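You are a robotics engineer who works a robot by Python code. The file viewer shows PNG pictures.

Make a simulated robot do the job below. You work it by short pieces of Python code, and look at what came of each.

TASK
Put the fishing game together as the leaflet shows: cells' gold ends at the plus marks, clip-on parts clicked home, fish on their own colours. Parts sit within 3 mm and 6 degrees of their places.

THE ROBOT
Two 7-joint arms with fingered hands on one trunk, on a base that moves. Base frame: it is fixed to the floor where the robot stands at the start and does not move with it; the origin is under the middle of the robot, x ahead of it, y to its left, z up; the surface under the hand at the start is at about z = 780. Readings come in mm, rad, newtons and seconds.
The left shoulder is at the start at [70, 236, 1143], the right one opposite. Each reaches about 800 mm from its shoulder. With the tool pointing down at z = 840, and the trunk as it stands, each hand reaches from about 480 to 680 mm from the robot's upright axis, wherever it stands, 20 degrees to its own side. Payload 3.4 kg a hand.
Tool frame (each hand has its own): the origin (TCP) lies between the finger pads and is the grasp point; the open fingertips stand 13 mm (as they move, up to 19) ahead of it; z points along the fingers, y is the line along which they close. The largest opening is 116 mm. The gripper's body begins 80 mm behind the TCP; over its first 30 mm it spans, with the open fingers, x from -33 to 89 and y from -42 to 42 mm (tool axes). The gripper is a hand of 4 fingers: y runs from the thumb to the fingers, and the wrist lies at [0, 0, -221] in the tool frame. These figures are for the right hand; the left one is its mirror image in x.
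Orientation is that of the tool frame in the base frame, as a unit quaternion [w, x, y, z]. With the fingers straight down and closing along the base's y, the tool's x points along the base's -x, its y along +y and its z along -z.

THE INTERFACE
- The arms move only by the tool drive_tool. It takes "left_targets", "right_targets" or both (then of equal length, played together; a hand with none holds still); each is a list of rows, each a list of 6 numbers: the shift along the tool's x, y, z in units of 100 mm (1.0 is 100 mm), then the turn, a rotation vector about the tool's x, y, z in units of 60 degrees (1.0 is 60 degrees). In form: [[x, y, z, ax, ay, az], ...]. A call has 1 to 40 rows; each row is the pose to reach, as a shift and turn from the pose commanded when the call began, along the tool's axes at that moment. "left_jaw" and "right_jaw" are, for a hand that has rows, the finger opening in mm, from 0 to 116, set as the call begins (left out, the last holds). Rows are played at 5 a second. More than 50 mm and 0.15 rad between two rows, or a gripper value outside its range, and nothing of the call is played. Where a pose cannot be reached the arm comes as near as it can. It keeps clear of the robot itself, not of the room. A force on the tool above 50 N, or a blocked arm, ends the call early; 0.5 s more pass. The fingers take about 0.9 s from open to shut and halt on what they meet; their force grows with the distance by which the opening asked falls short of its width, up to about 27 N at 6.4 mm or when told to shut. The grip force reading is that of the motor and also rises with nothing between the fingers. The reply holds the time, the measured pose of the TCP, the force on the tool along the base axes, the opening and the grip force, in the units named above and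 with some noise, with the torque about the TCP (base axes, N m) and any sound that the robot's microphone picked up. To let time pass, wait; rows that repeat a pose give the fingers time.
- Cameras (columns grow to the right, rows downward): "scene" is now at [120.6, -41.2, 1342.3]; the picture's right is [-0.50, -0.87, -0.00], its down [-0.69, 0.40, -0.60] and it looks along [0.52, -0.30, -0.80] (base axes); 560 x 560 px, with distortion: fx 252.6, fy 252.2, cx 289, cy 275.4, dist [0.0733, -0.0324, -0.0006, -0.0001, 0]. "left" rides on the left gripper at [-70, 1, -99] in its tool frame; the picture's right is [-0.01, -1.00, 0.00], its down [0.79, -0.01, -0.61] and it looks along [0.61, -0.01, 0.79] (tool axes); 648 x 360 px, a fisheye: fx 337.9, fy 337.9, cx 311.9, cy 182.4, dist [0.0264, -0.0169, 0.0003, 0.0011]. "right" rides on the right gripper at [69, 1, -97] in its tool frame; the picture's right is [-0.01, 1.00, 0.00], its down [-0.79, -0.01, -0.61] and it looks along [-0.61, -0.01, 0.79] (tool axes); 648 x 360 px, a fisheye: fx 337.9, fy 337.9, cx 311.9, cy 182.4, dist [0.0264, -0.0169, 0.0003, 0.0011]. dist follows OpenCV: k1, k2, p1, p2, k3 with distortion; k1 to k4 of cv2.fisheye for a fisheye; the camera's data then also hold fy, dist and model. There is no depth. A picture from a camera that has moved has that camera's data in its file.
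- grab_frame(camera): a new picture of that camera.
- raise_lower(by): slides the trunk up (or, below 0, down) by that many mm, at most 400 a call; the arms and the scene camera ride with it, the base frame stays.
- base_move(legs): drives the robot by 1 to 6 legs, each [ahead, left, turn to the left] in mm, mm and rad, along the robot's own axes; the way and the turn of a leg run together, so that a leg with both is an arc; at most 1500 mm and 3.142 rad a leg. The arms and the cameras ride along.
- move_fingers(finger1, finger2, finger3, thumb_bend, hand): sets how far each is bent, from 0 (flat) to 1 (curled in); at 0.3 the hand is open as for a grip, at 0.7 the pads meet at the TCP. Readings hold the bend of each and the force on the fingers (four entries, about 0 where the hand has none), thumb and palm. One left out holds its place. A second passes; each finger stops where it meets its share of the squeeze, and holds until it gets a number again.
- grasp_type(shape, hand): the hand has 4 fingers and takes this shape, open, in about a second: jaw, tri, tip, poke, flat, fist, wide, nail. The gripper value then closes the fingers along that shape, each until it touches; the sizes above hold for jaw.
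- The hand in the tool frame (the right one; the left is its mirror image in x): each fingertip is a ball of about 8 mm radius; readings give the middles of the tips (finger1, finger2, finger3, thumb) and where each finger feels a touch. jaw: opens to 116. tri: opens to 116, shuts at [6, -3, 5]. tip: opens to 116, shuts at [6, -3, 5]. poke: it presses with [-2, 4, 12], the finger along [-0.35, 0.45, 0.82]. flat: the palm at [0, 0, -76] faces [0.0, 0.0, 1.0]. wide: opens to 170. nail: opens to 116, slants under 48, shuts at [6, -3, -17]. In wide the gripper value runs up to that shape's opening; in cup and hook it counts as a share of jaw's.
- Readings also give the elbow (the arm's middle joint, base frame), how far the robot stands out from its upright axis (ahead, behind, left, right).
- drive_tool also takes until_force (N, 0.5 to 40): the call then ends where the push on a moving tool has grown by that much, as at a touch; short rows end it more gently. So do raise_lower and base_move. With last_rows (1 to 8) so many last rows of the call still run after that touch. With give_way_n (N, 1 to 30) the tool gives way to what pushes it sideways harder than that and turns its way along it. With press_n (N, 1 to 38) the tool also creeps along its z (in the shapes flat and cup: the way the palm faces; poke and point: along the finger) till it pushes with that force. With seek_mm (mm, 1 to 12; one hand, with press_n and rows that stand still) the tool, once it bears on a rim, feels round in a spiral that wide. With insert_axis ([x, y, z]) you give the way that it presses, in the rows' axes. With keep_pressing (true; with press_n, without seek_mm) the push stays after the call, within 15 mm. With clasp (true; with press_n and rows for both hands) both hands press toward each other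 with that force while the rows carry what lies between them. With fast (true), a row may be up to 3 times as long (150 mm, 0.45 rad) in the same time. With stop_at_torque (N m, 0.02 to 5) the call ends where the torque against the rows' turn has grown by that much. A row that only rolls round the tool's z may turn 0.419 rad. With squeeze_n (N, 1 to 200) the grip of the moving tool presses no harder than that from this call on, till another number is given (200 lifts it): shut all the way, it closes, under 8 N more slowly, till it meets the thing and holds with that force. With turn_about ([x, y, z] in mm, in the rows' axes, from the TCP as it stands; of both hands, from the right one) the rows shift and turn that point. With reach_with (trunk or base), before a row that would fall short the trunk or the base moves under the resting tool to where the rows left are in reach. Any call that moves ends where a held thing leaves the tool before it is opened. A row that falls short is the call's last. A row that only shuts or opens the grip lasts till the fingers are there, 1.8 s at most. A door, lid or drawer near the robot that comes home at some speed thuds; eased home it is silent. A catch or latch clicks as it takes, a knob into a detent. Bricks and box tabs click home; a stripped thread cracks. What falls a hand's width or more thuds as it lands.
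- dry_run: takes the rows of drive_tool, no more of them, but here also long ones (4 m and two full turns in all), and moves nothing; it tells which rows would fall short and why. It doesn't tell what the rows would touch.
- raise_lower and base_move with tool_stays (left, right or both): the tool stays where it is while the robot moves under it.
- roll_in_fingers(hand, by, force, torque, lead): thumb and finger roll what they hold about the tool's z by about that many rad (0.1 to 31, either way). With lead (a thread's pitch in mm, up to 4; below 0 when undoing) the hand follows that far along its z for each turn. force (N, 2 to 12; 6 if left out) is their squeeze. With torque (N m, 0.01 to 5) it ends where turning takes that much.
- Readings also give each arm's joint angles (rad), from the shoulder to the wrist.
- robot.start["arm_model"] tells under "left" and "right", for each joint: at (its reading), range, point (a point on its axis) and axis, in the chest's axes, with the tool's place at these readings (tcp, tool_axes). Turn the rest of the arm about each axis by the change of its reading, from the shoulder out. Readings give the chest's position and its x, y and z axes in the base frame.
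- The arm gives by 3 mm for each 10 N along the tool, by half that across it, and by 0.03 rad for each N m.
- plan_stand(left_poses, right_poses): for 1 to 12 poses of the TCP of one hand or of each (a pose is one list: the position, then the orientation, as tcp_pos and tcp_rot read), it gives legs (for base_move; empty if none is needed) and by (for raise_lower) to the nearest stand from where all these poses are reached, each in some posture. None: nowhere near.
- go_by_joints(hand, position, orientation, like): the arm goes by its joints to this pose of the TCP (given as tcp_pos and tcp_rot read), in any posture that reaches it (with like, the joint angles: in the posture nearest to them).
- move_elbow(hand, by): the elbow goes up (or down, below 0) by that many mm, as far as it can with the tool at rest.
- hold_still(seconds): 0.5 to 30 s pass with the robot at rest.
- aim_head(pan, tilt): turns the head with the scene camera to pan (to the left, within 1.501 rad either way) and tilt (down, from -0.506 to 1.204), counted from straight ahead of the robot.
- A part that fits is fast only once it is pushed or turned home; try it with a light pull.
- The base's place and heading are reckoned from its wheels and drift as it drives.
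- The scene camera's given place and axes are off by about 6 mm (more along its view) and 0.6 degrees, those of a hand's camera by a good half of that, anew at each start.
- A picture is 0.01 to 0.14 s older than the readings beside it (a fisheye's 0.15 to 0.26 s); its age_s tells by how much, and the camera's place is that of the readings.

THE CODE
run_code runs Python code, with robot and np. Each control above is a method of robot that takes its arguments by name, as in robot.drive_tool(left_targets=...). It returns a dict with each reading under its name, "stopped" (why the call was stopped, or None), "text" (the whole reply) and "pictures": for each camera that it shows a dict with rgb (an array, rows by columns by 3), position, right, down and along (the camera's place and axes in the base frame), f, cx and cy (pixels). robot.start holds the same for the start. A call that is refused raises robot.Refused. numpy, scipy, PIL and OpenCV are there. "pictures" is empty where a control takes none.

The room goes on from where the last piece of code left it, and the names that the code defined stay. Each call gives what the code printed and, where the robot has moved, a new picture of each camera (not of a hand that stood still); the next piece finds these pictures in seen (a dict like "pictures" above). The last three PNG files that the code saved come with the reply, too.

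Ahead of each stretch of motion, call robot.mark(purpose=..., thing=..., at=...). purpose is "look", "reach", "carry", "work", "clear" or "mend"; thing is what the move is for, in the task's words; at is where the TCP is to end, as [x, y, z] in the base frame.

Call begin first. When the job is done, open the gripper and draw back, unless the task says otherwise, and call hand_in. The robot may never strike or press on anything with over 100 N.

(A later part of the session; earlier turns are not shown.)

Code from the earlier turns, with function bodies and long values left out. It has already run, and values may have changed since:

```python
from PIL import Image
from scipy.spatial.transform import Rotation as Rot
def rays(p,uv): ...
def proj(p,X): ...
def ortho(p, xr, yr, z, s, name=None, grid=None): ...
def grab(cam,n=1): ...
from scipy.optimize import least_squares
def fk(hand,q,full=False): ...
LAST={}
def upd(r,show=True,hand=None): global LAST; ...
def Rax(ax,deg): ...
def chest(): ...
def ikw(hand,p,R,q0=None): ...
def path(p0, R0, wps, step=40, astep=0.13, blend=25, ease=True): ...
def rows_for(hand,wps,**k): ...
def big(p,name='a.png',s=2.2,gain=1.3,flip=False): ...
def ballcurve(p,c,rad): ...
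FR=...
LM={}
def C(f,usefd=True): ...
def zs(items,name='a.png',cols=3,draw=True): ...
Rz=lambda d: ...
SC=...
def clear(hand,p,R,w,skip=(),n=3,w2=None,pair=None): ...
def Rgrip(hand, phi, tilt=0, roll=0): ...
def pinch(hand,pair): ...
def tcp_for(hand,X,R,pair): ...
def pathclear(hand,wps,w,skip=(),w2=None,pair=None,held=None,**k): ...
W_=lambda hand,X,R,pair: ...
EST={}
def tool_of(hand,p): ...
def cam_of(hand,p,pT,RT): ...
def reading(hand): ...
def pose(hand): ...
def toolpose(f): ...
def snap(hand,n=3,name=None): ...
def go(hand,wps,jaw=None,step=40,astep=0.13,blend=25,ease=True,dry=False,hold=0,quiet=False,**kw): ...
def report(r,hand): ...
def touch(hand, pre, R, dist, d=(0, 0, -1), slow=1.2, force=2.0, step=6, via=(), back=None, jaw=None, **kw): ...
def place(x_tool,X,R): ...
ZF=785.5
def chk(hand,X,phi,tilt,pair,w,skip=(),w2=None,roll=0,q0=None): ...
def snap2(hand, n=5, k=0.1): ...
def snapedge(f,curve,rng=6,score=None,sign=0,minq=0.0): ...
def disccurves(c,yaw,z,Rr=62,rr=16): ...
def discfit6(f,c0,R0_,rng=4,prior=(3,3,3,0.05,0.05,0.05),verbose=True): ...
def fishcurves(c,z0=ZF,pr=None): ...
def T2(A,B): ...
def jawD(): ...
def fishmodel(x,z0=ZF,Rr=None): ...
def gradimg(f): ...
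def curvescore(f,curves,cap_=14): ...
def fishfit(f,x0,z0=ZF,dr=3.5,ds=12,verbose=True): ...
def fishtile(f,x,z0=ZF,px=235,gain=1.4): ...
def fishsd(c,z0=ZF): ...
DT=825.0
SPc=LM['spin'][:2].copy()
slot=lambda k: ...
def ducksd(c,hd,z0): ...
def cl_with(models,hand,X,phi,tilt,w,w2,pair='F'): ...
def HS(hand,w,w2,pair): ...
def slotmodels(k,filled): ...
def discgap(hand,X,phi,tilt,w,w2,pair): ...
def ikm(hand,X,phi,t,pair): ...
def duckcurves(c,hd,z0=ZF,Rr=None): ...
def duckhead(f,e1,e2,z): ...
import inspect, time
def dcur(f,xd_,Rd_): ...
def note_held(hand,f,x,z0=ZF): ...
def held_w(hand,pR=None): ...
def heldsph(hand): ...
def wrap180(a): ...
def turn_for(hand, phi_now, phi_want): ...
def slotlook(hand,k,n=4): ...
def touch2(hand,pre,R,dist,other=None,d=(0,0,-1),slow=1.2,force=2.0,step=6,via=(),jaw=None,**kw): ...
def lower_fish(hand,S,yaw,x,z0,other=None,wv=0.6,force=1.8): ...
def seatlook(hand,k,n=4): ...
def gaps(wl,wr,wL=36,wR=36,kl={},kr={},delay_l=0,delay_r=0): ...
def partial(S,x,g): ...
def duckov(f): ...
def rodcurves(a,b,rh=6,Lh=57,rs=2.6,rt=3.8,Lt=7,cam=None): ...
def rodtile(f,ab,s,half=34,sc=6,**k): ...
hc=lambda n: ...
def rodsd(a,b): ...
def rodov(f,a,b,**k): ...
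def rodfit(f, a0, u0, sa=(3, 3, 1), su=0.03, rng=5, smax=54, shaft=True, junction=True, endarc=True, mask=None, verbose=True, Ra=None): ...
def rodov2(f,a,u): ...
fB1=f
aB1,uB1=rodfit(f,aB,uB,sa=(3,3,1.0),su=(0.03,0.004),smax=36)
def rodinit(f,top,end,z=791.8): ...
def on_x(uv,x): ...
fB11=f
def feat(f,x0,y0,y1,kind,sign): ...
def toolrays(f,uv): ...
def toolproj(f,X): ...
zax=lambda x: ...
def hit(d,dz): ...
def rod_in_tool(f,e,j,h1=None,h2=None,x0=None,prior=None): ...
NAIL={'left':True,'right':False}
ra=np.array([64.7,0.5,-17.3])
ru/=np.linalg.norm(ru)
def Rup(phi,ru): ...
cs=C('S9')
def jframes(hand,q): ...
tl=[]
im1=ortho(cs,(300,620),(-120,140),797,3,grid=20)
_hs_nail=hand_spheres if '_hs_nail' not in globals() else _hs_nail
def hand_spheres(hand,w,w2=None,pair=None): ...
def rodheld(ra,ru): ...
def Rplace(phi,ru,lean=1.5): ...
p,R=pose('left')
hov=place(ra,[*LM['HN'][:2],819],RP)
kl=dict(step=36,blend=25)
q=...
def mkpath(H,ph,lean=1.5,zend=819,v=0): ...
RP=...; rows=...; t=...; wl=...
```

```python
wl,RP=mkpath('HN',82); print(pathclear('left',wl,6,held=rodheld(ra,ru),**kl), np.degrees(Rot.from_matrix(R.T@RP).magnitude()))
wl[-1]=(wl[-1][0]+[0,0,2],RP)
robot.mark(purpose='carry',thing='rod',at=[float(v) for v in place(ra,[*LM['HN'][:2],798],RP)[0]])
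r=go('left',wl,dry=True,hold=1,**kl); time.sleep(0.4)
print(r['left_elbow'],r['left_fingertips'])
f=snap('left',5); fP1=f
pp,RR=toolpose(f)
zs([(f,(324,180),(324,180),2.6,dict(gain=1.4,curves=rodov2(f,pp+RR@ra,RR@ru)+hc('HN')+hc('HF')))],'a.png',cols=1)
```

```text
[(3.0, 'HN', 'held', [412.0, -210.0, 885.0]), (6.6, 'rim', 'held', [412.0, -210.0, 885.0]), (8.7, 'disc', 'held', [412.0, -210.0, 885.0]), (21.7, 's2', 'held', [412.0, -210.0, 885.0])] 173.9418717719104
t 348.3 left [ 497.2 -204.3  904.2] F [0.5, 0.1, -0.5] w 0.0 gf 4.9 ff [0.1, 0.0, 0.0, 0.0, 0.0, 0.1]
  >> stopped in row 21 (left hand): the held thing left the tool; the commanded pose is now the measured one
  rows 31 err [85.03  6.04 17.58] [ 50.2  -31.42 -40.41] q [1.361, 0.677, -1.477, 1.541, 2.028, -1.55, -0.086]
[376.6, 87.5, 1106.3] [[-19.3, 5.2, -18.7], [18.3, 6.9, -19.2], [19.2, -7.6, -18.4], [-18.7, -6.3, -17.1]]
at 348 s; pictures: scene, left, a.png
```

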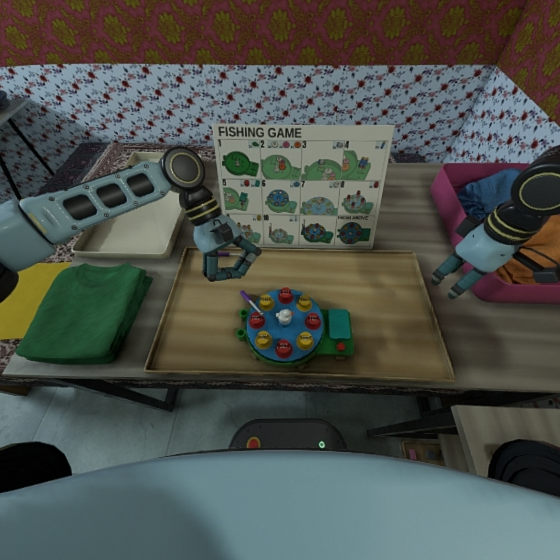

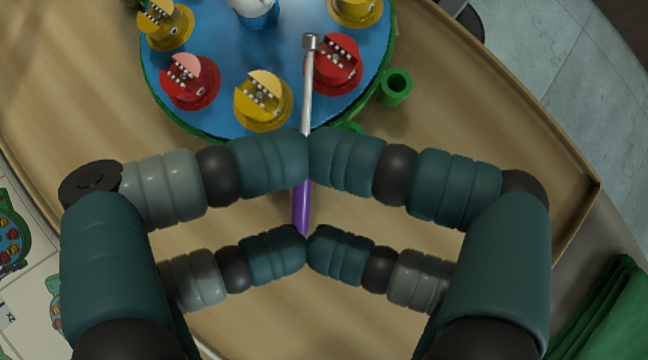

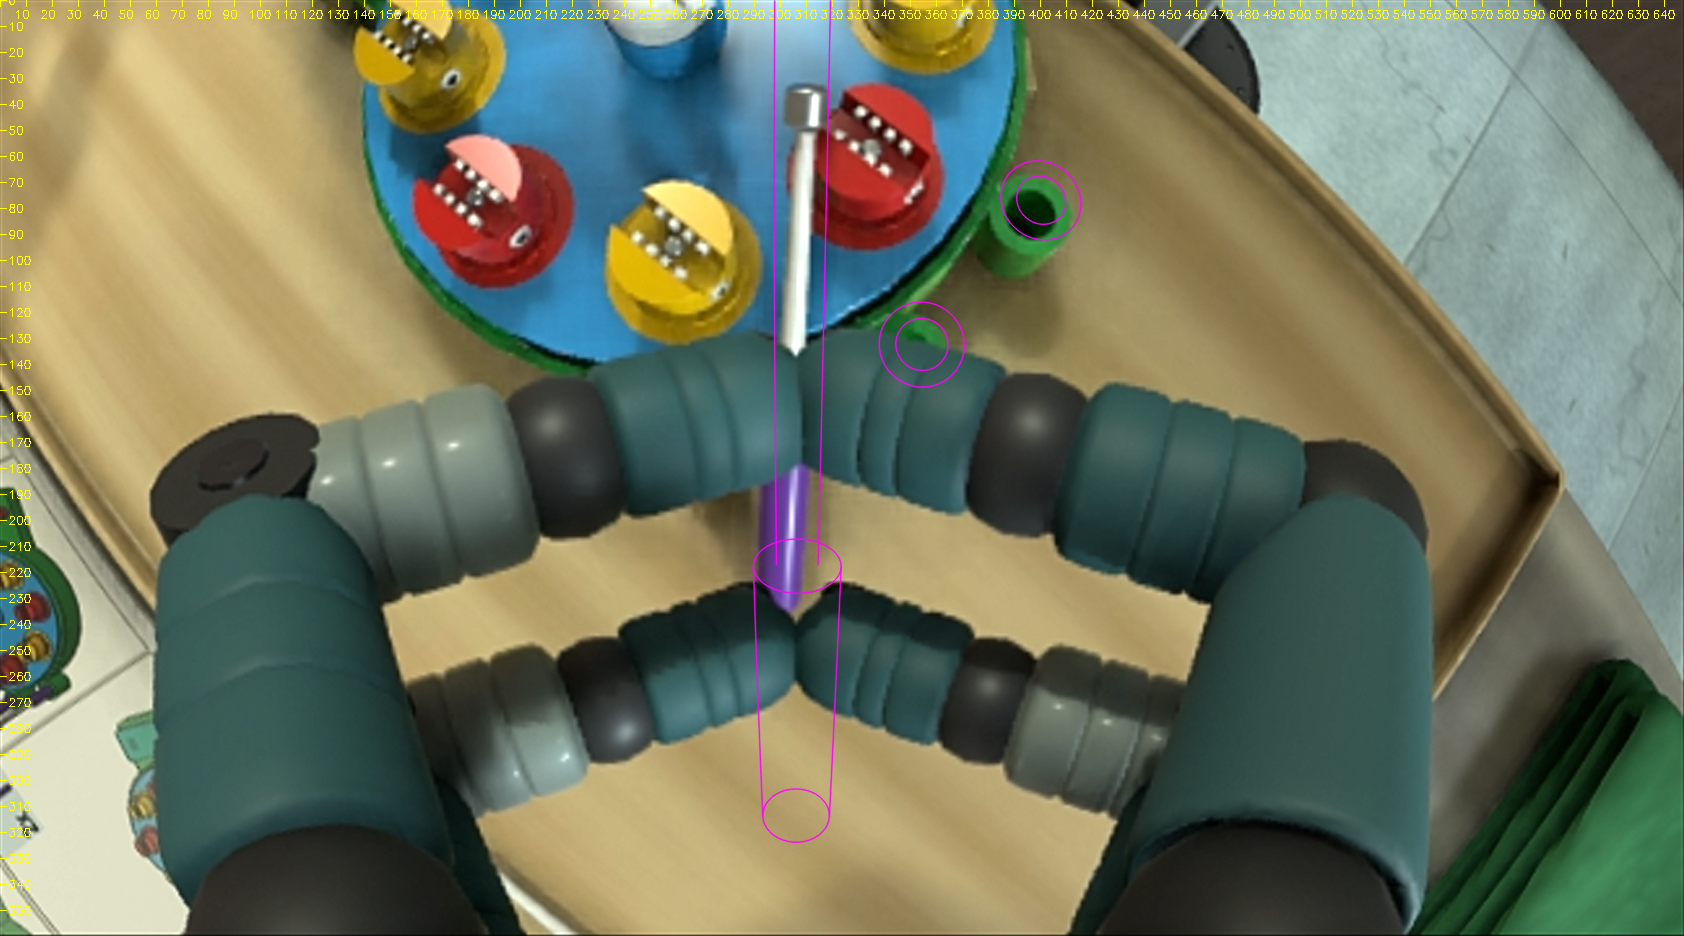

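```python
print(r['text'].split('\n')[-3:])
f=snap('left',6); fP2=f; c,Rr=discfit6(f,np.r_[SPc,DT],Rz(-1.7),rng=7)
FR['S10']=('scene',grab('scene',8)); fr_=snap('right',6)
for k in (0,1,2):
    S=c+Rr@(62.1*(Rz(45*k)@[1,0,0])); yaw=np.degrees(np.arctan2(Rr[1,0],Rr[0,0])); x=fishfit(f,(S[0],S[1],yaw+90),S[2]-12,dr=2,verbose=False); print(k,x[:2]-S[:2],wrap180(x[2]-yaw-90))
zs([(f,(308,130),(70,120),4,dict(gain=1.1)),('S10',(256,305),(28,28),16,dict(gain=1.7))],'a.png',cols=2)
big(FR[fr_][1],'b.png',s=2.5,gain=1.8)
```

```text
['chest axes: [[1.0, -0.0042, -0.003], [0.0042, 1.0, 0.0016], [0.003, -0.0016, 1.0]]', 'head pan, tilt: [0.0, 0.979]', 'stopped in row 21 (left hand): the held thing left the tool; the commanded pose is now the measured one']
l170 disc [ 436.28 -295.85  821.61] ypr [-3.14 -1.11  1.48] mad 0.06 217
0 [0.27 0.82] 0.29711987931108297
1 [-0.79  0.75] 0.5539550001138593
2 [-0.27  1.04] 3.1035499082279614
at 348 s; pictures: a.png, b.png
```

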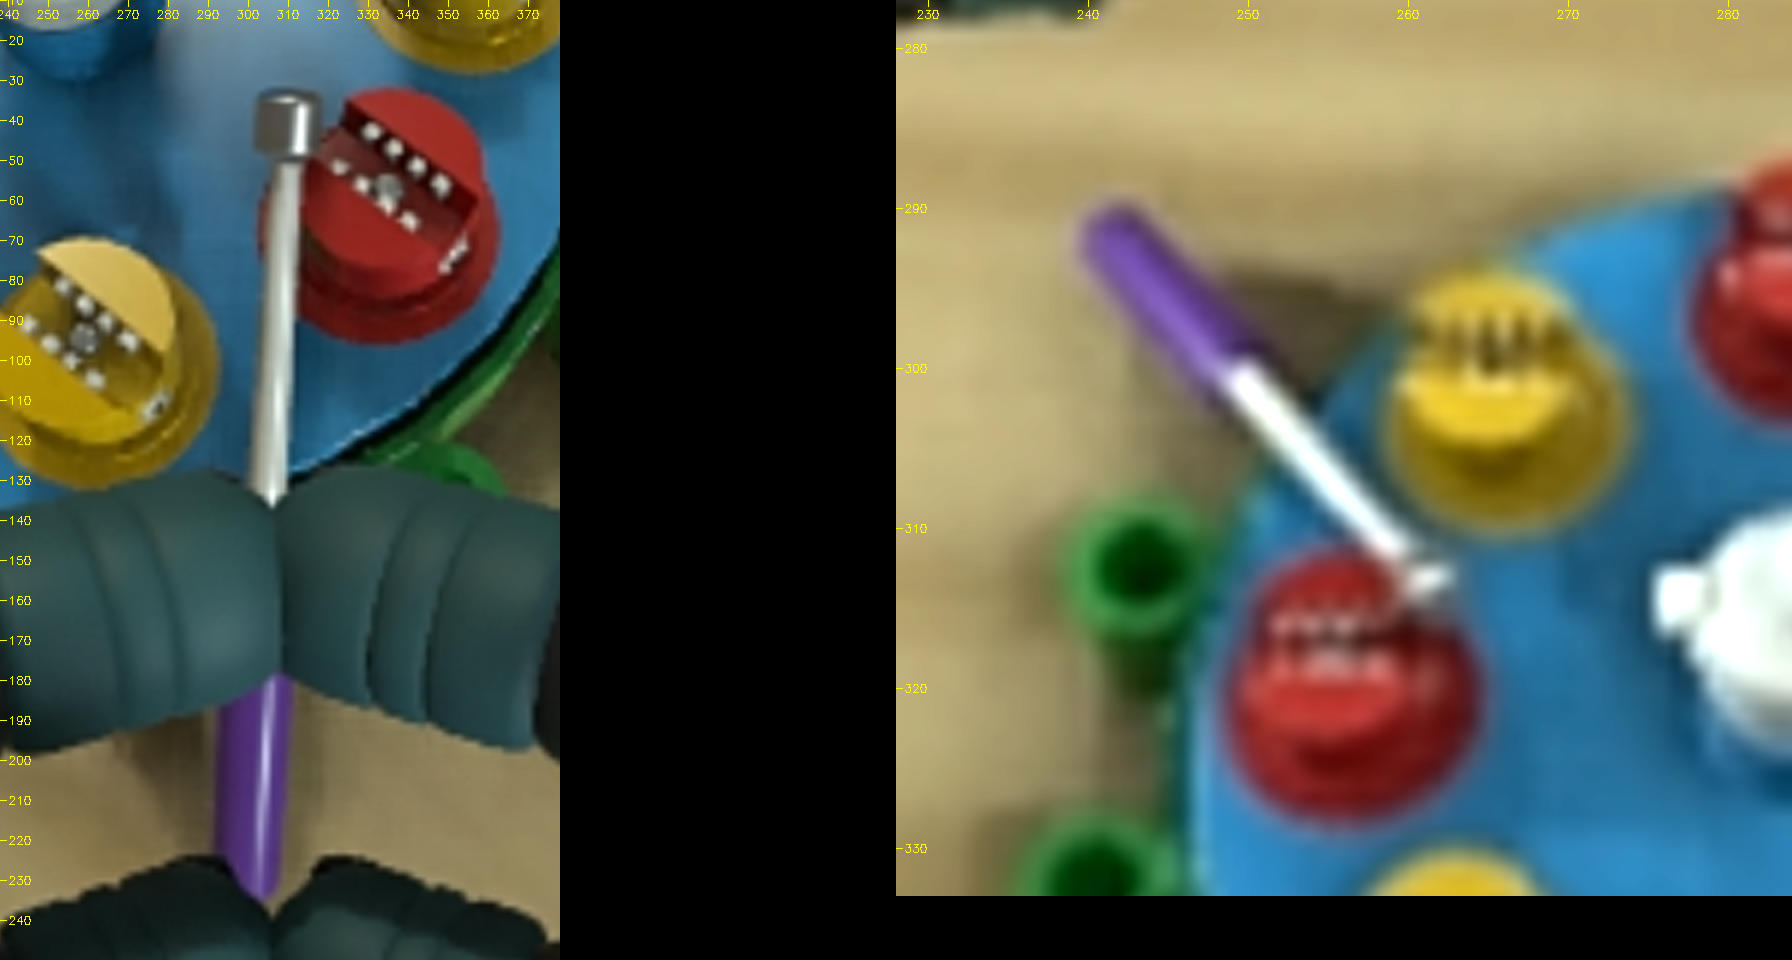

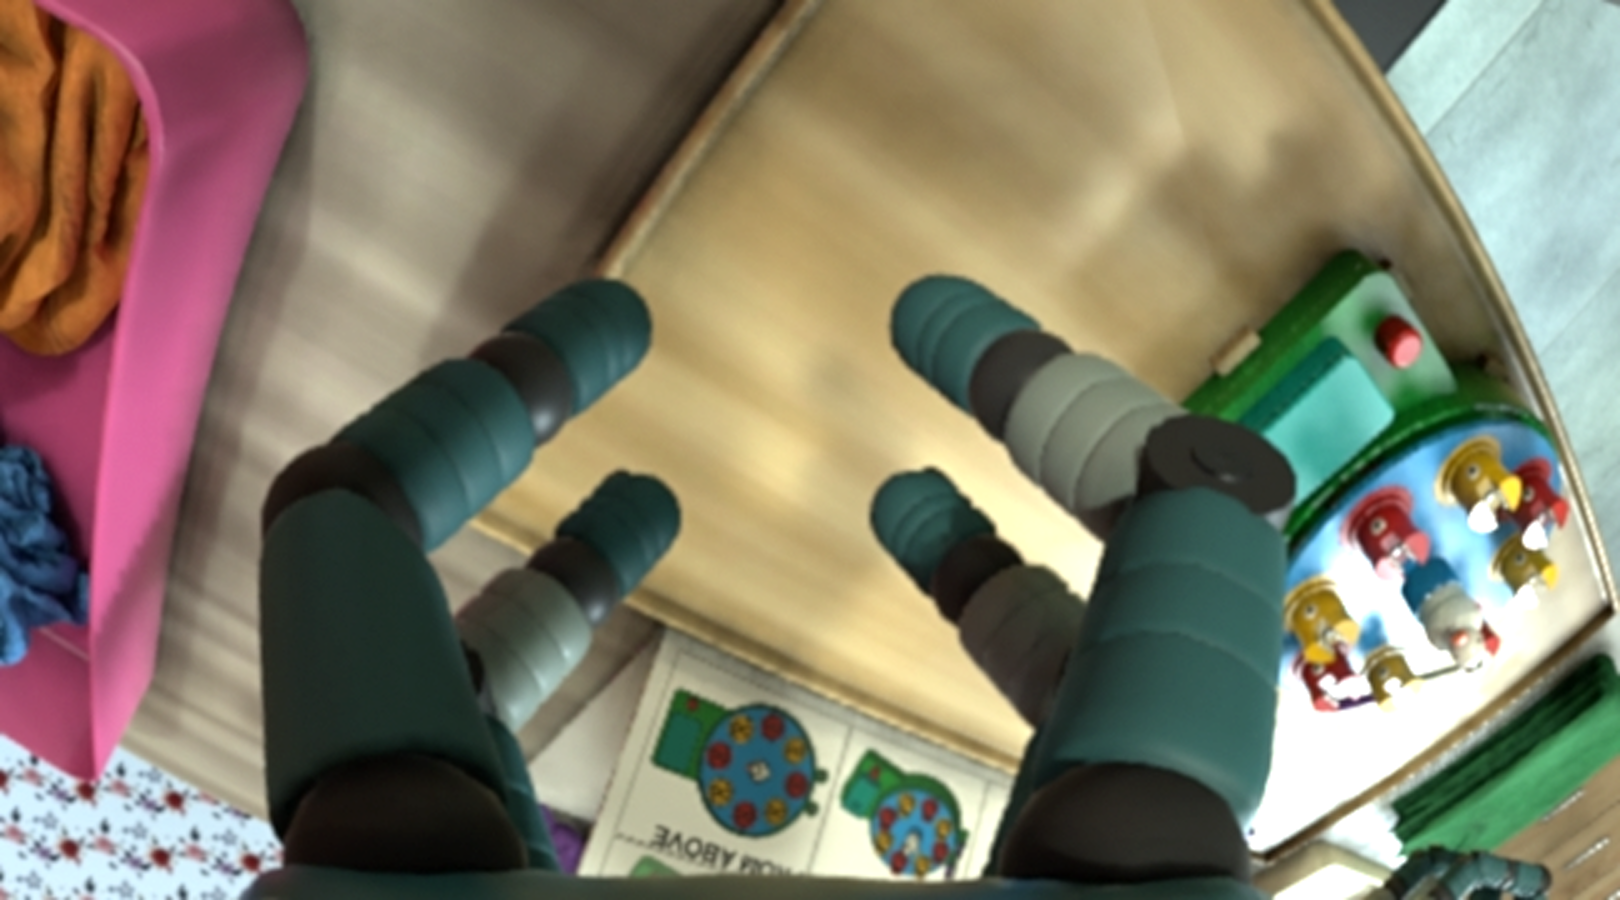

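```python
def relocate(f,c,Rr,yaw=-1.7):
    # move the frame's camera so that the fitted disc lands on its known pose
    hand,p_=FR[f]; Rc=Rz(yaw)@Rr.T; pT,RT=toolpose(f); pN=np.r_[SPc,DT]+Rc@(pT-c); RN=Rc@RT
    q=cam_of(hand,p_,pN,RN); q['tips']=p_['tips']; FR[f]=(hand,q); return pN,RN
print(toolpose(fP2)[0],reading('left')[0],tool_of('left',grab('left',8))[0])
pN,RN=relocate(fP2,c,Rr); print(pN,np.degrees(Rot.from_matrix(RN@reading('left')[1].T).as_rotvec()))
c2,R2=discfit6(fP2,np.r_[SPc,DT],Rz(-1.7))
cl_=C(fP2); cs=C('S10')
off=np.array([[243.4,312.3]])-proj(cs,LM['HF']); print('scene offset at HF',off)
def mod(y): return y[:3],Rz(y[3])@np.array([np.cos(np.radians(y[4])),0,np.sin(np.radians(y[4]))])
def res(y):
    a,u=mod(y); out=[(proj(cs,a+1*u)[0]+off[0]-[241.6,291.9])/0.7,(proj(cs,a+56*u)[0]+off[0]-[249.3,300.7])/0.5,(proj(cs,a+126*u)[0]+off[0]-[261,313.5])/0.6,(proj(cl_,a+126*u)[0]-[310.2,41])/0.5]
    for uv in ((305.7,130),(302,183),(300.3,220)):
        d=rays(cl_,np.array([uv],float))[0]; m=np.cross(d,u); out.append([(m@(cl_['position']-a))/np.linalg.norm(m)/0.25])
    out.append([(a[2]-ZF-5.5*np.cos(np.radians(y[4])))/0.5]); return np.concatenate(out)
s=least_squares(res,[520,-180,790,-140,30]); aL,uL=mod(s.x); print(s.x,np.round(s.fun,1),'tip',aL+131*uL)
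for s_ in (46,56,70,75,80): P=aL+s_*uL; print(s_,P,'radius from disc centre %.1f'%np.linalg.norm(P[:2]-SPc))
zs([(fP2,(308,130),(70,120),4,dict(gain=1.1,curves=rodcurves(aL,aL+131*uL,5.8,56,2.6,4.66,9,cam=cl_['position'])))],'a.png',cols=1)
```

```text
[ 498.1  -205.55  904.48] [ 497.2 -204.3  904.2] [ 498.61 -206.25  904.64]
[ 495.29 -200.96  904.3 ] [-1.44  1.19  1.45]
l170 disc [ 434.1  -294.82  824.97] ypr [-1.7  -0.02  0.01] mad 0.06 217
scene offset at HF [[ 0.12 -0.54]]
[ 530.47 -184.62  790.24 -145.95   29.75] [ 0.3 -0.2  0.7 -0.7  0.9 -0.3  0.7  0.1  1.  -0.8 -0.1 -0.1] tip [ 436.23 -248.3   855.24]
46 [ 497.38 -206.98  813.07] radius from disc centre 108.3
56 [ 490.18 -211.84  818.03] radius from disc centre 100.2
70 [ 480.11 -218.64  824.97] radius from disc centre 89.0
75 [ 476.51 -221.07  827.45] radius from disc centre 85.1
80 [ 472.92 -223.5   829.94] radius from disc centre 81.2
at 348 s; pictures: a.png
```

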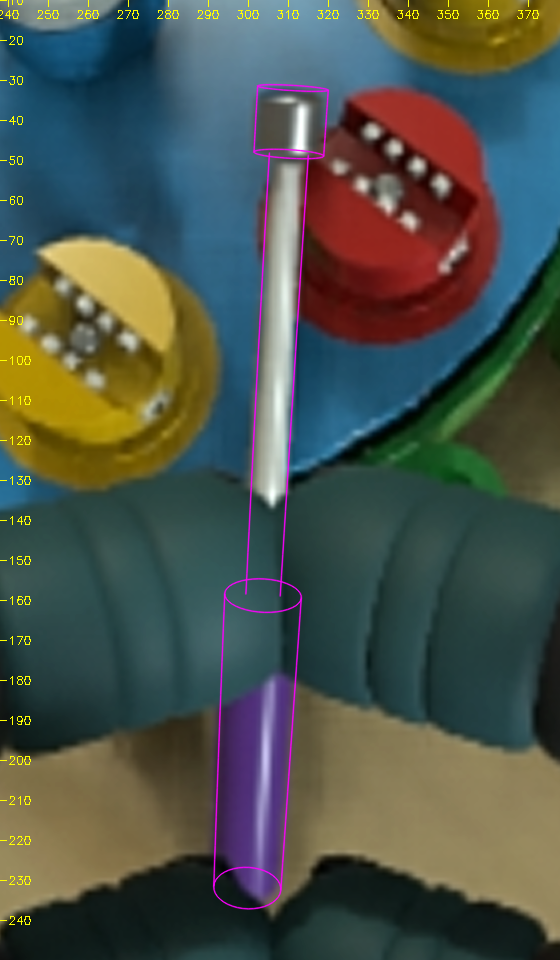

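```python
robot.mark(purpose='mend',thing='rod',at=[float(v) for v in aL+46*uL])
EST['left']=reading('left'); NAIL['left']=False
print(clear('left',*pose('left'),116))
r=robot.grasp_type(shape='tip',hand='left'); upd(r,False); report(r,'left'); EST['left']=reading('left'); time.sleep(0.3)
f=snap('left',6); fL1=f; c,Rr=discfit6(f,np.r_[SPc,DT],Rz(-1.7),rng=7)
for k in (0,1,2):
    S=c+Rr@(62.1*(Rz(45*k)@[1,0,0])); yaw=np.degrees(np.arctan2(Rr[1,0],Rr[0,0])); x=fishfit(f,(S[0],S[1],yaw+90),S[2]-12,dr=2,verbose=False); print(k,x[:2]-S[:2],wrap180(x[2]-yaw-90))
zs([(f,(324,180),(324,180),2.6,dict(gain=1.2,curves=rodcurves(aL,aL+131*uL,5.8,56,2.6,4.66,9,cam=C(f)['position'])+hc('HN')+hc('HF')))],'a.png',cols=1)
```

```text
[(60.4, 's0', 'tipN'), (60.4, 's1', 'tipF'), (67.3, 'disc', 'tipF')]
t 349.2 left [ 497.8 -203.9  903.9] F [0.2, 0.2, 0.2] w 114.1 gf 0.1 ff [0.0, 0.0, 0.0, 0.1, 0.1, 0.1]
l172 disc [ 433.85 -295.69  824.51] ypr [-1.56 -0.34  0.12] mad 0.06 197
0 [0.54 1.14] 0.6346246348912672
1 [-0.49  1.11] -0.4559707176332921
2 [0.01 1.59] 1.624755739046762
at 349 s; pictures: scene, left, a.png
```

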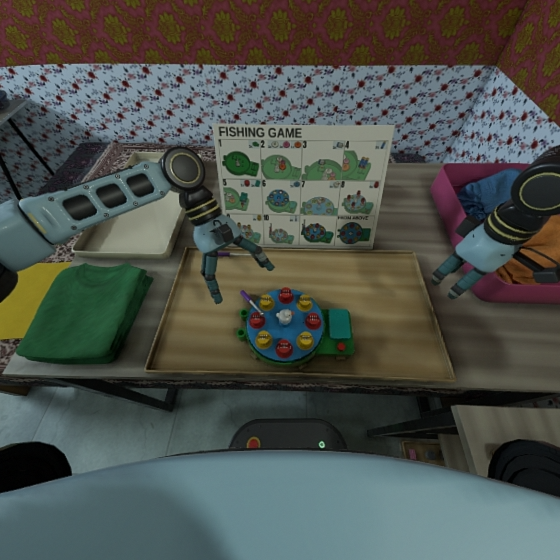

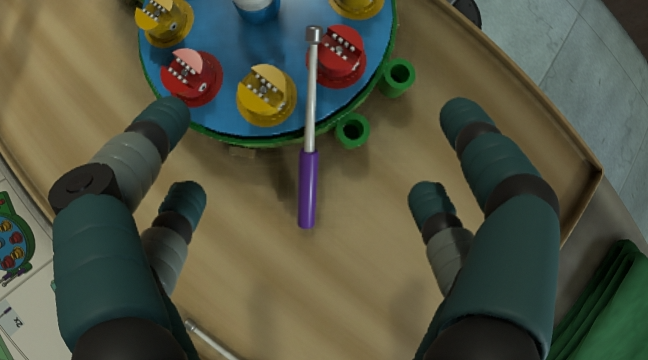

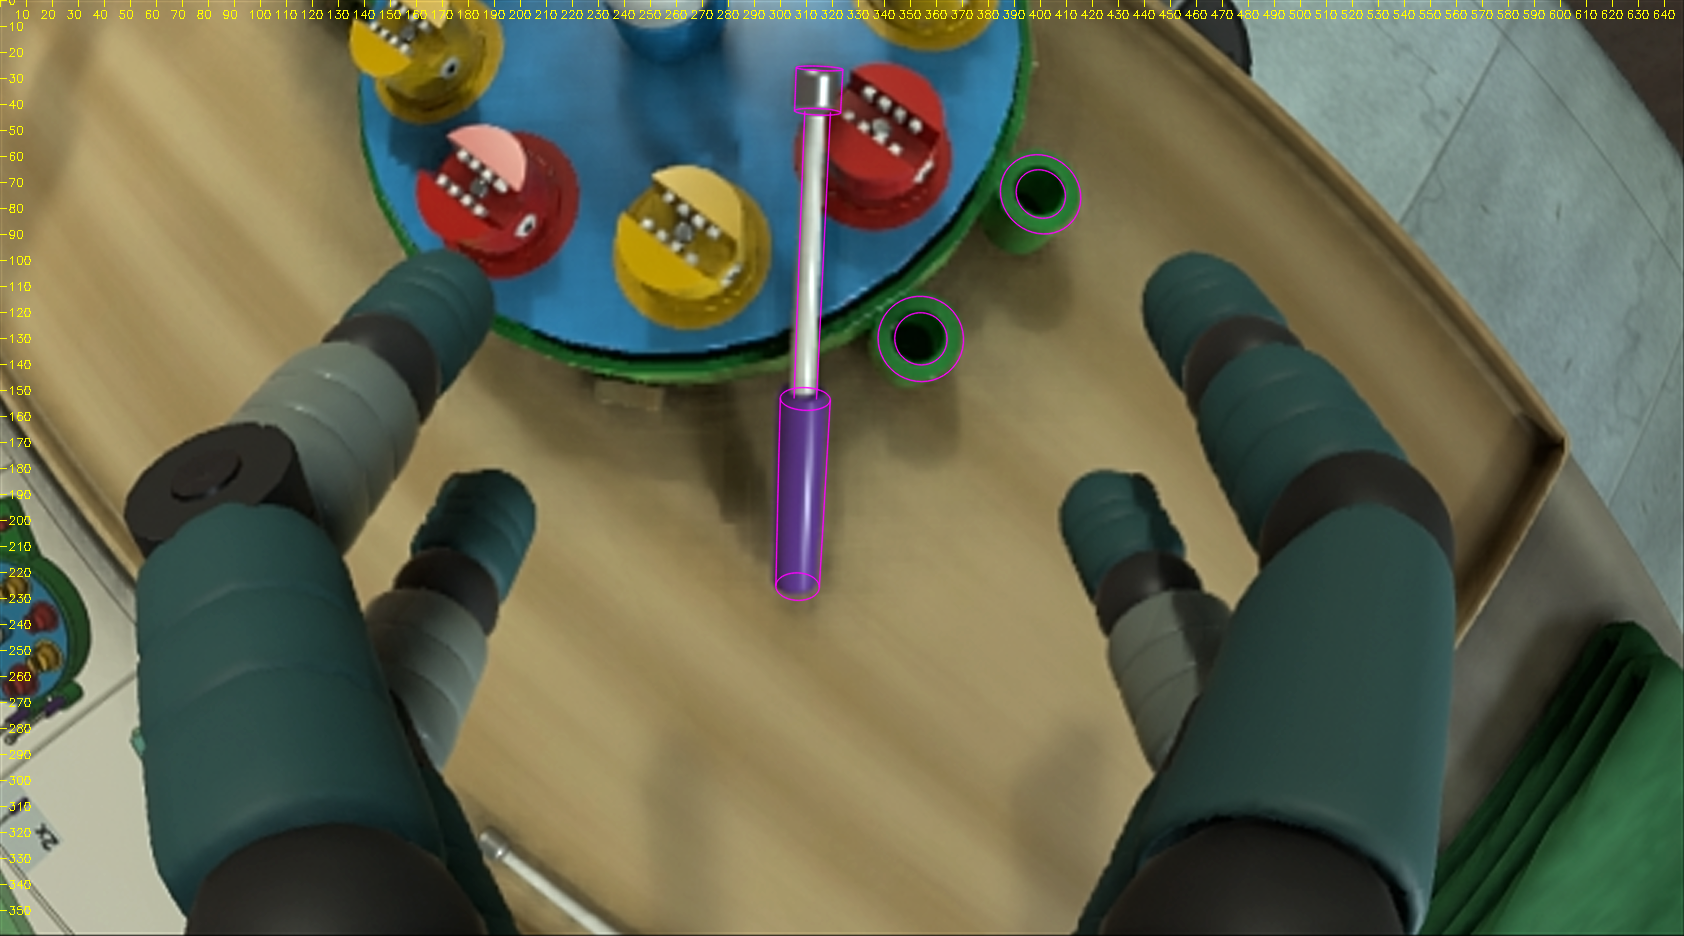

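```python
SC['rodB']=rodsd(aL,aL+131*uL)
phL=np.degrees(np.arctan2(-uL[1],-uL[0])); GAM=52; tL=-(90-np.degrees(np.arcsin(uL[2]))-GAM); RL_=Rgrip('left',phL,tL); XL=aL+45*uL; print(phL,tL,XL)
chk('left',XL,phL,tL,'N',20)
wl=[W_('left',XL+[0,0,60],Rgrip('left',phL,tL+6),'N'),W_('left',XL+[0,0,24],RL_,'N')]
print(pathclear('left',wl,20,step=22))
for H,phs in (('HF',(60,70,80,90)),('HN',(85,95,105,115))):
    for ph in phs:
        R=Rgrip('left',ph,GAM); p_=tcp_for('left',[*LM[H][:2],788.5+45],R,'N')
        extra=SC.copy(); 
        if H=='HN': SC['rodF']=rodsd([*LM['HF'][:2],788.5],[*LM['HF'][:2],920])
        q,ep,er,mg=ikw('left',p_,R,[0.8,1.1,-1.2,1.9,2,-0.9,0.3]); print(H,ph,clear('left',p_,R,20,('rodB',),3),clear('left',p_,R,8,('rodB',),2,0,pinch('left','N')[0]),'ik %.1f %.2f'%(ep,mg))
        SC.pop('rodF',None)
```

```text
34.04716331699674 -8.25454679251083 [ 498.1  -206.49  812.57]
left N phi 34 tilt -8 [(4.6, 'rodB', 'tipN'), (5.9, 'rim', 'tipN'), (6.5, 'HF', 'tipN')] ik 0.55 [ 1.36  0.59 -1.69  1.88  1.2  -1.46  0.37]
[(14.3, 'rodB', 'tipN', [513.0, -196.0, 844.0]), (14.5, 'disc', 'tipN', [513.0, -196.0, 844.0]), (16.7, 'rim', 'tipN', [513.0, -196.0, 844.0]), (16.7, 's1', 'midN', [513.0, -196.0, 844.0])]
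HF 60 [(6.8, 'disc', 'tipN'), (10.1, 'floor', 'tipF'), (10.2, 'HF', 'tipF')] [(5.4, 'HF', 'tipF'), (7.2, 'disc', 'tipN')] ik 0.0 0.64
HF 70 [(9.5, 'disc', 'tipN'), (10.1, 'floor', 'tipF'), (10.3, 'HF', 'tipF')] [(5.5, 'HF', 'tipF'), (9.0, 'disc', 'tipN')] ik 0.0 0.80
HF 80 [(8.9, 'disc', 'tipN'), (10.1, 'floor', 'tipF'), (10.3, 'HF', 'tipF')] [(5.6, 'HF', 'tipF'), (8.6, 'disc', 'tipN')] ik 0.0 0.68
HF 90 [(6.2, 'disc', 'tipN'), (9.9, 'rim', 'tipN'), (10.1, 'floor', 'tipF')] [(5.6, 'HF', 'tipF'), (6.8, 'disc', 'tipN')] ik 0.0 0.55
HN 85 [(6.0, 'disc', 'tipN'), (6.9, 'rodF', 'midN'), (9.8, 'rim', 'tipN')] [(6.1, 'HN', 'tipF'), (6.7, 'disc', 'tipN')] ik 0.0 0.44
HN 95 [(8.7, 'disc', 'tipN'), (10.1, 'floor', 'tipF'), (10.9, 'HN', 'tipF')] [(6.2, 'HN', 'tipF'), (8.5, 'disc', 'tipN')] ik 0.0 0.32
HN 105 [(9.6, 'disc', 'tipN'), (10.1, 'floor', 'tipF'), (11.0, 'HN', 'tipF')] [(6.2, 'HN', 'tipF'), (9.1, 'disc', 'tipN')] ik 0.0 0.22
HN 115 [(6.9, 'disc', 'tipN'), (10.1, 'floor', 'tipF'), (10.3, 'rim', 'tipN')] [(6.2, 'HN', 'tipF'), (7.3, 'disc', 'tipN')] ik 0.0 0.12
at 349 s; pictures: none, as the robot has not moved
```

```python
robot.mark(purpose='mend',thing='rod',at=[float(v) for v in tcp_for('left',XL,RL_,'N')])
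r=go('left',wl,jaw=20,step=18,hold=1); time.sleep(0.3)
f=snap('left',6); fL2=f; print(r['left_fingertips'])
RH,LH,RS=5.85,56.0,2.5
def rodov2(f,a,u): return rodcurves(a,a+131*u,RH,LH,RS,4.66,9.3,cam=C(f)['position'])
zs([(f,(308,130),(110,130),3.6,dict(gain=1.3,curves=rodov2(f,aL,uL)))],'a.png',cols=1)
try: c,Rr=discfit6(f,np.r_[SPc,DT],Rz(-1.7),rng=5)
except Exception as e: print(e)
```

```text
t 351.6 left [ 514.3 -195.9  845.6] F [-0.7, -0.4, -0.2] w 19.1 gf 0.0 ff [0.1, 0.0, 0.0, 0.0, 0.1, 0.0]
  rows 10 err [1.22 0.47 1.35] [0.33 0.08 0.01] q [1.492, 0.592, -1.747, 1.918, 1.295, -1.447, 0.394]
[[-19.1, 17.9, 4.0], [18.9, 17.7, 4.6], [19.0, -19.0, 4.5], [-19.2, -18.6, 5.1]]
l173 disc [ 433.58 -295.15  824.24] ypr [-2.01  0.29 -1.12] mad 0.04 22
at 352 s; pictures: scene, left, a.png
```

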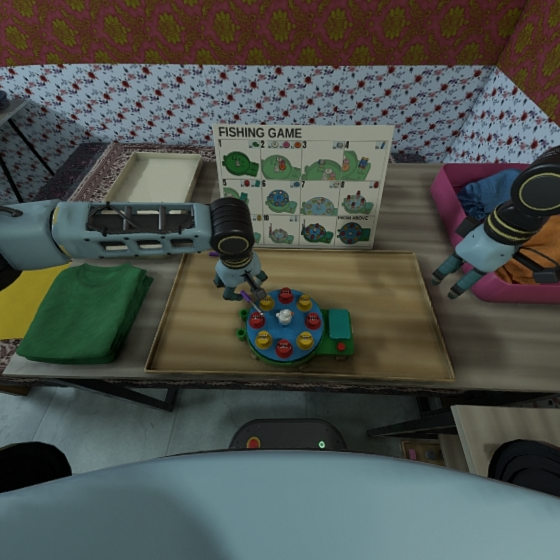

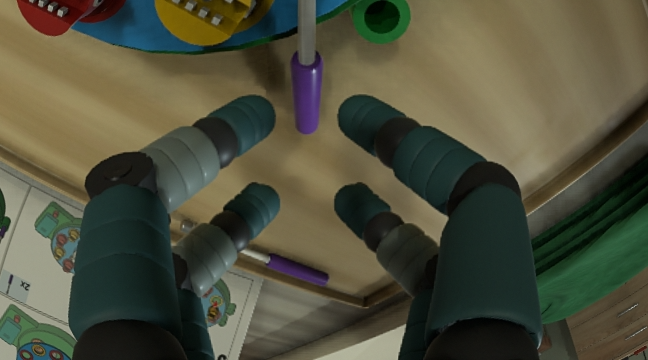

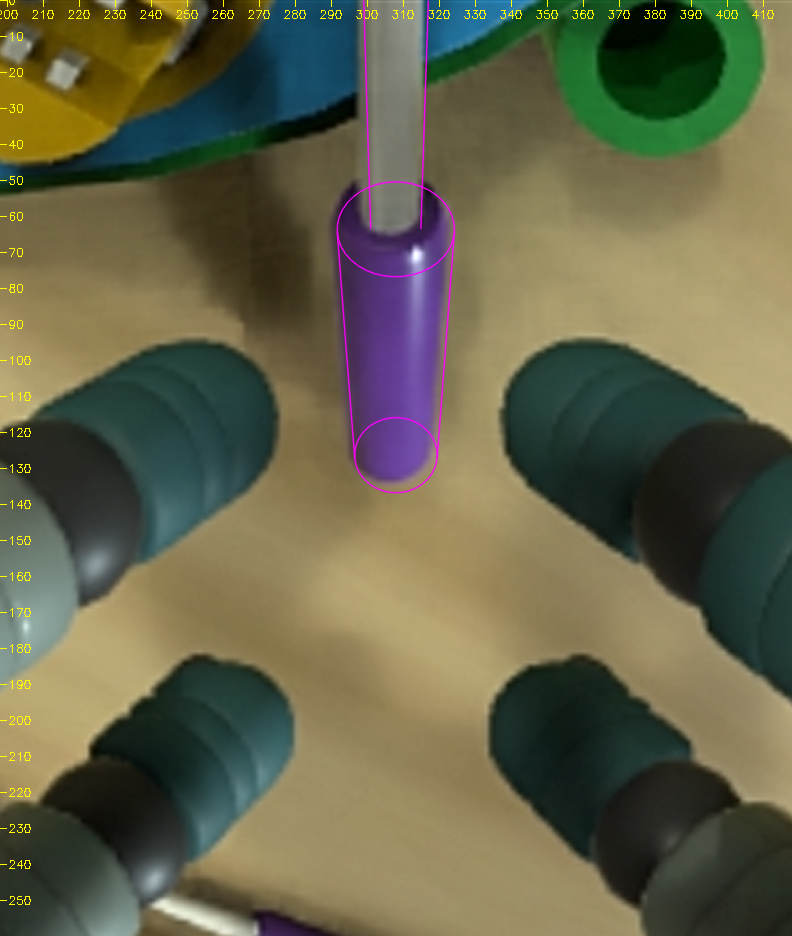

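```python
RS=2.9
for RH,LH in ((5.7,55.5),(5.8,55.5),(5.85,56),(5.9,55.7)):
    pT,RT=toolpose(fB11); a_,u_=rodfit(fB11,pT+RT@[65.26,0.47,-14.4],RT@[-1,-0.004,0.012],sa=(3,3,3),su=(0.05,0.006),shaft=False,verbose=False)
    a2,u2=rodfit(fL2,aL,uL,sa=(3,3,3),su=(0.05,0.012),shaft=False,verbose=False,rng=6)
    pT1,RT1=toolpose(fB1); a3,u3=rodfit(fB1,aB1,uB1*[1,1,0.6],sa=(3,3,3),su=(0.05,0.006),shaft=False,verbose=False,smax=36)
    print(RH,LH,RT.T@(a_-pT),'| leaning',a2+45*u2,np.degrees(np.arcsin(u2[2])).round(2),'| first try, pinch above axis',((pT1+RT1@pinch('left','N'))-(a3+46.5*u3))[2].round(2))
```

```text
5.7 55.5 [ 62.82   0.44 -16.16] | leaning [ 496.2  -208.41  813.95] 29.32 | first try, pinch above axis 4.36
5.8 55.5 [ 63.68   0.45 -15.52] | leaning [ 497.   -207.89  812.12] 28.97 | first try, pinch above axis 5.25
5.85 56 [ 64.85   0.46 -14.81] | leaning [ 497.64 -207.47  811.17] 29.08 | first try, pinch above axis 5.75
5.9 55.7 [ 64.74   0.46 -14.77] | leaning [ 497.93 -207.27  810.22] 28.71 | first try, pinch above axis 6.45
at 352 s; pictures: none, as the robot has not moved
```

```python
RH,LH=5.8,55.7
a2,u2=rodfit(fL2,aL+[-0.5,-0.5,-0.7],uL,sa=(1.5,1.5,0.8),su=(0.05,0.008),shaft=False,rng=6)
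X=a2+45*u2; phL=np.degrees(np.arctan2(-u2[1],-u2[0])); RL_=Rgrip('left',phL,tL)
r=touch('left',tcp_for('left',X+[0,0,6.5],RL_,'N'),RL_,6,slow=2,force=1.5,step=6,via=[W_('left',X+[0,0,17],RL_,'N')]); 
r=robot.hold_still(seconds=0.5); upd(r,False)
f=snap2('left',6); fL3=f
a3,u3=rodfit(f,a2,u2,sa=(1.5,1.5,1.0),su=(0.05,0.008),shaft=False,smax=40,rng=6)
def ballfit(f,x=-19,z0=4.8,y0=17.5):
    # middles of the two fingertip balls of a pair, from their inner outlines
    pT,RT=toolpose(f); cam=C(f); im=FR[f][1]['rgb'].astype(np.float32); sc=(im[...,1]+im[...,2]-2*im[...,0])/(im.sum(2)+60)*250; out=[]
    for sg in (1,-1):
        y=np.array([sg*y0,z0])
        for it in range(2):
            c_=pT+RT@[x,y[0],y[1]]; cu=ballcurve(cam,c_,8); E,q=snapedge(f,cu,4 if it==0 else 2,sc,-1,6); uc=proj(cam,c_)[0]; dv=E-uc; dv/=np.linalg.norm(dv,axis=1)[:,None]
            E=E[dv@np.array([sg*0.92,-0.39])>0.15]; D=rays(cam,E)
            y=least_squares(lambda y_:np.linalg.norm(np.cross(D,pT+RT@[x,y_[0],y_[1]]-cam['position']),axis=1)-8,y,loss='soft_l1',f_scale=0.2).x
        out.append([x,*y])
    return np.array(out)
def offsets(f,a,u,B):
    pT,RT=toolpose(f); m=pT+RT@B.mean(0); d=m-a; s_=d@u; e=d-s_*u; up=np.cross(u,RT[:,1]); up*=np.sign(up@-RT[:,2]); up/=np.linalg.norm(up)
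    print('tips at s=%.1f, lateral %.2f, toward the palm side %.2f'%(s_,e@RT[:,1],e@up),'balls',B.round(1).tolist()); return s_,e
B=ballfit(f); s_,e=offsets(f,a3,u3,B); pT,RT=toolpose(f)
zs([(f,(308,125),(80,70),6,dict(gain=1.3,curves=rodov2(f,a3,u3)+[ballcurve(C(f),pT+RT@b_,8) for b_ in B]))],'a.png',cols=1)
```

```text
l173 end [ 529.86 -185.85  790.07] dir [-0.726, -0.4871, 0.4856] shift [-0.43 -0.77  0.02] turn [ 0.17 -0.69]
    side5.8 n40 -0.00 | side5.8 n40 -0.00 | end(0.4, 5.5) n14 0.05 | end(55.7, 2.9) n14 -0.04
t 353.5 left [ 510.6 -197.3  819.5] F [0.3, 0.4, 0.1] w 19.1 gf 0.0 ff [0.0, 0.0, 0.0, 0.0, 0.0, 0.0]
  went 6.6 of 6.0 off line [-1.61  0.39  0.  ] stopped None
l174 end [ 531.19 -185.42  790.47] dir [-0.7236, -0.4947, 0.4813] shift [1.45 0.06 0.19] turn [-0.43 -0.29]
    side5.8 n40 -0.13 | side5.8 n40 -0.10 | end(0.4, 5.5) n14 0.08 | end(55.7, 2.9) n14 -0.03
tips at s=46.8, lateral -0.83, toward the palm side 0.19 balls [[-19.0, 18.3, 4.0], [-19.0, -18.3, 4.2]]
at 354 s; pictures: scene, left, a.png
```

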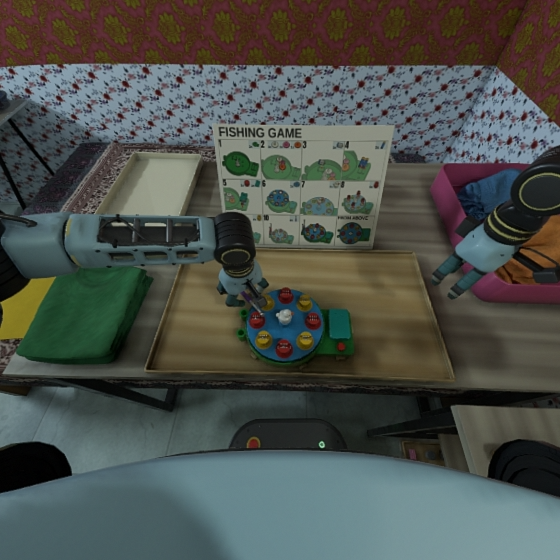

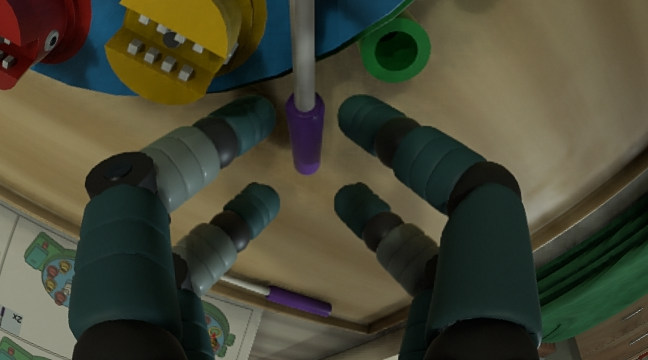

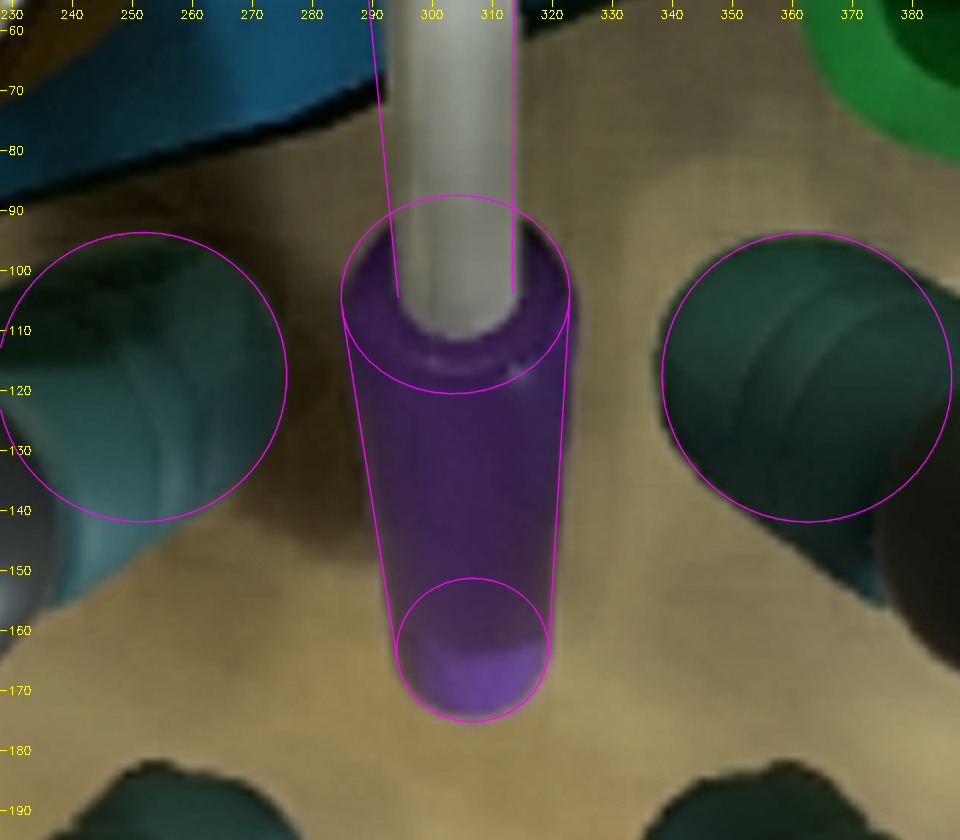

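```python
r=robot.drive_tool(left_targets=[[0.]*6]*2,left_jaw=0.,squeeze_n=3.5); upd(r,False); report(r,'left'); print(r['left_fingertips'],r['left_bend']); time.sleep(0.3)
f=snap2('left',6); fL4=f
print([feat(f_,305.5,160,185,'pur',-1)[1].round(1) for f_ in (fL3,fL4)],[feat(f_,304.5,100,120,'pur',1)[1].round(1) for f_ in (fL3,fL4)])
zs([(f_,(308,125),(80,70),6,dict(gain=1.6)) for f_ in (fL3,fL4)],'a.png',cols=2)
```

```text
t 355.4 left [ 512.5 -197.6  818.9] F [0.7, 0.2, -0.4] w 2.2 gf 4.1 ff [4.0, 0.0, 0.1, 0.0, 4.3, 0.1]
  >> left_mean force: [-0.01, 0.17, 0.06]
  >> left_touch: [[-18.7, 7.1, 5.2], -, -, [-18.9, -3.6, 5.2]]
  >> right_mean force: [0.05, 0.04, -0.03]
[[-18.5, 13.2, 5.0], [19.2, 7.0, 4.2], [18.8, -5.1, 5.1], [-18.8, -10.4, 4.5]] [0.67, 0.7, 0.71, 0.69]
[np.float64(174.3), np.float64(174.4)] [np.float64(111.7), np.float64(111.3)]
at 355 s; pictures: scene, left, a.png
```

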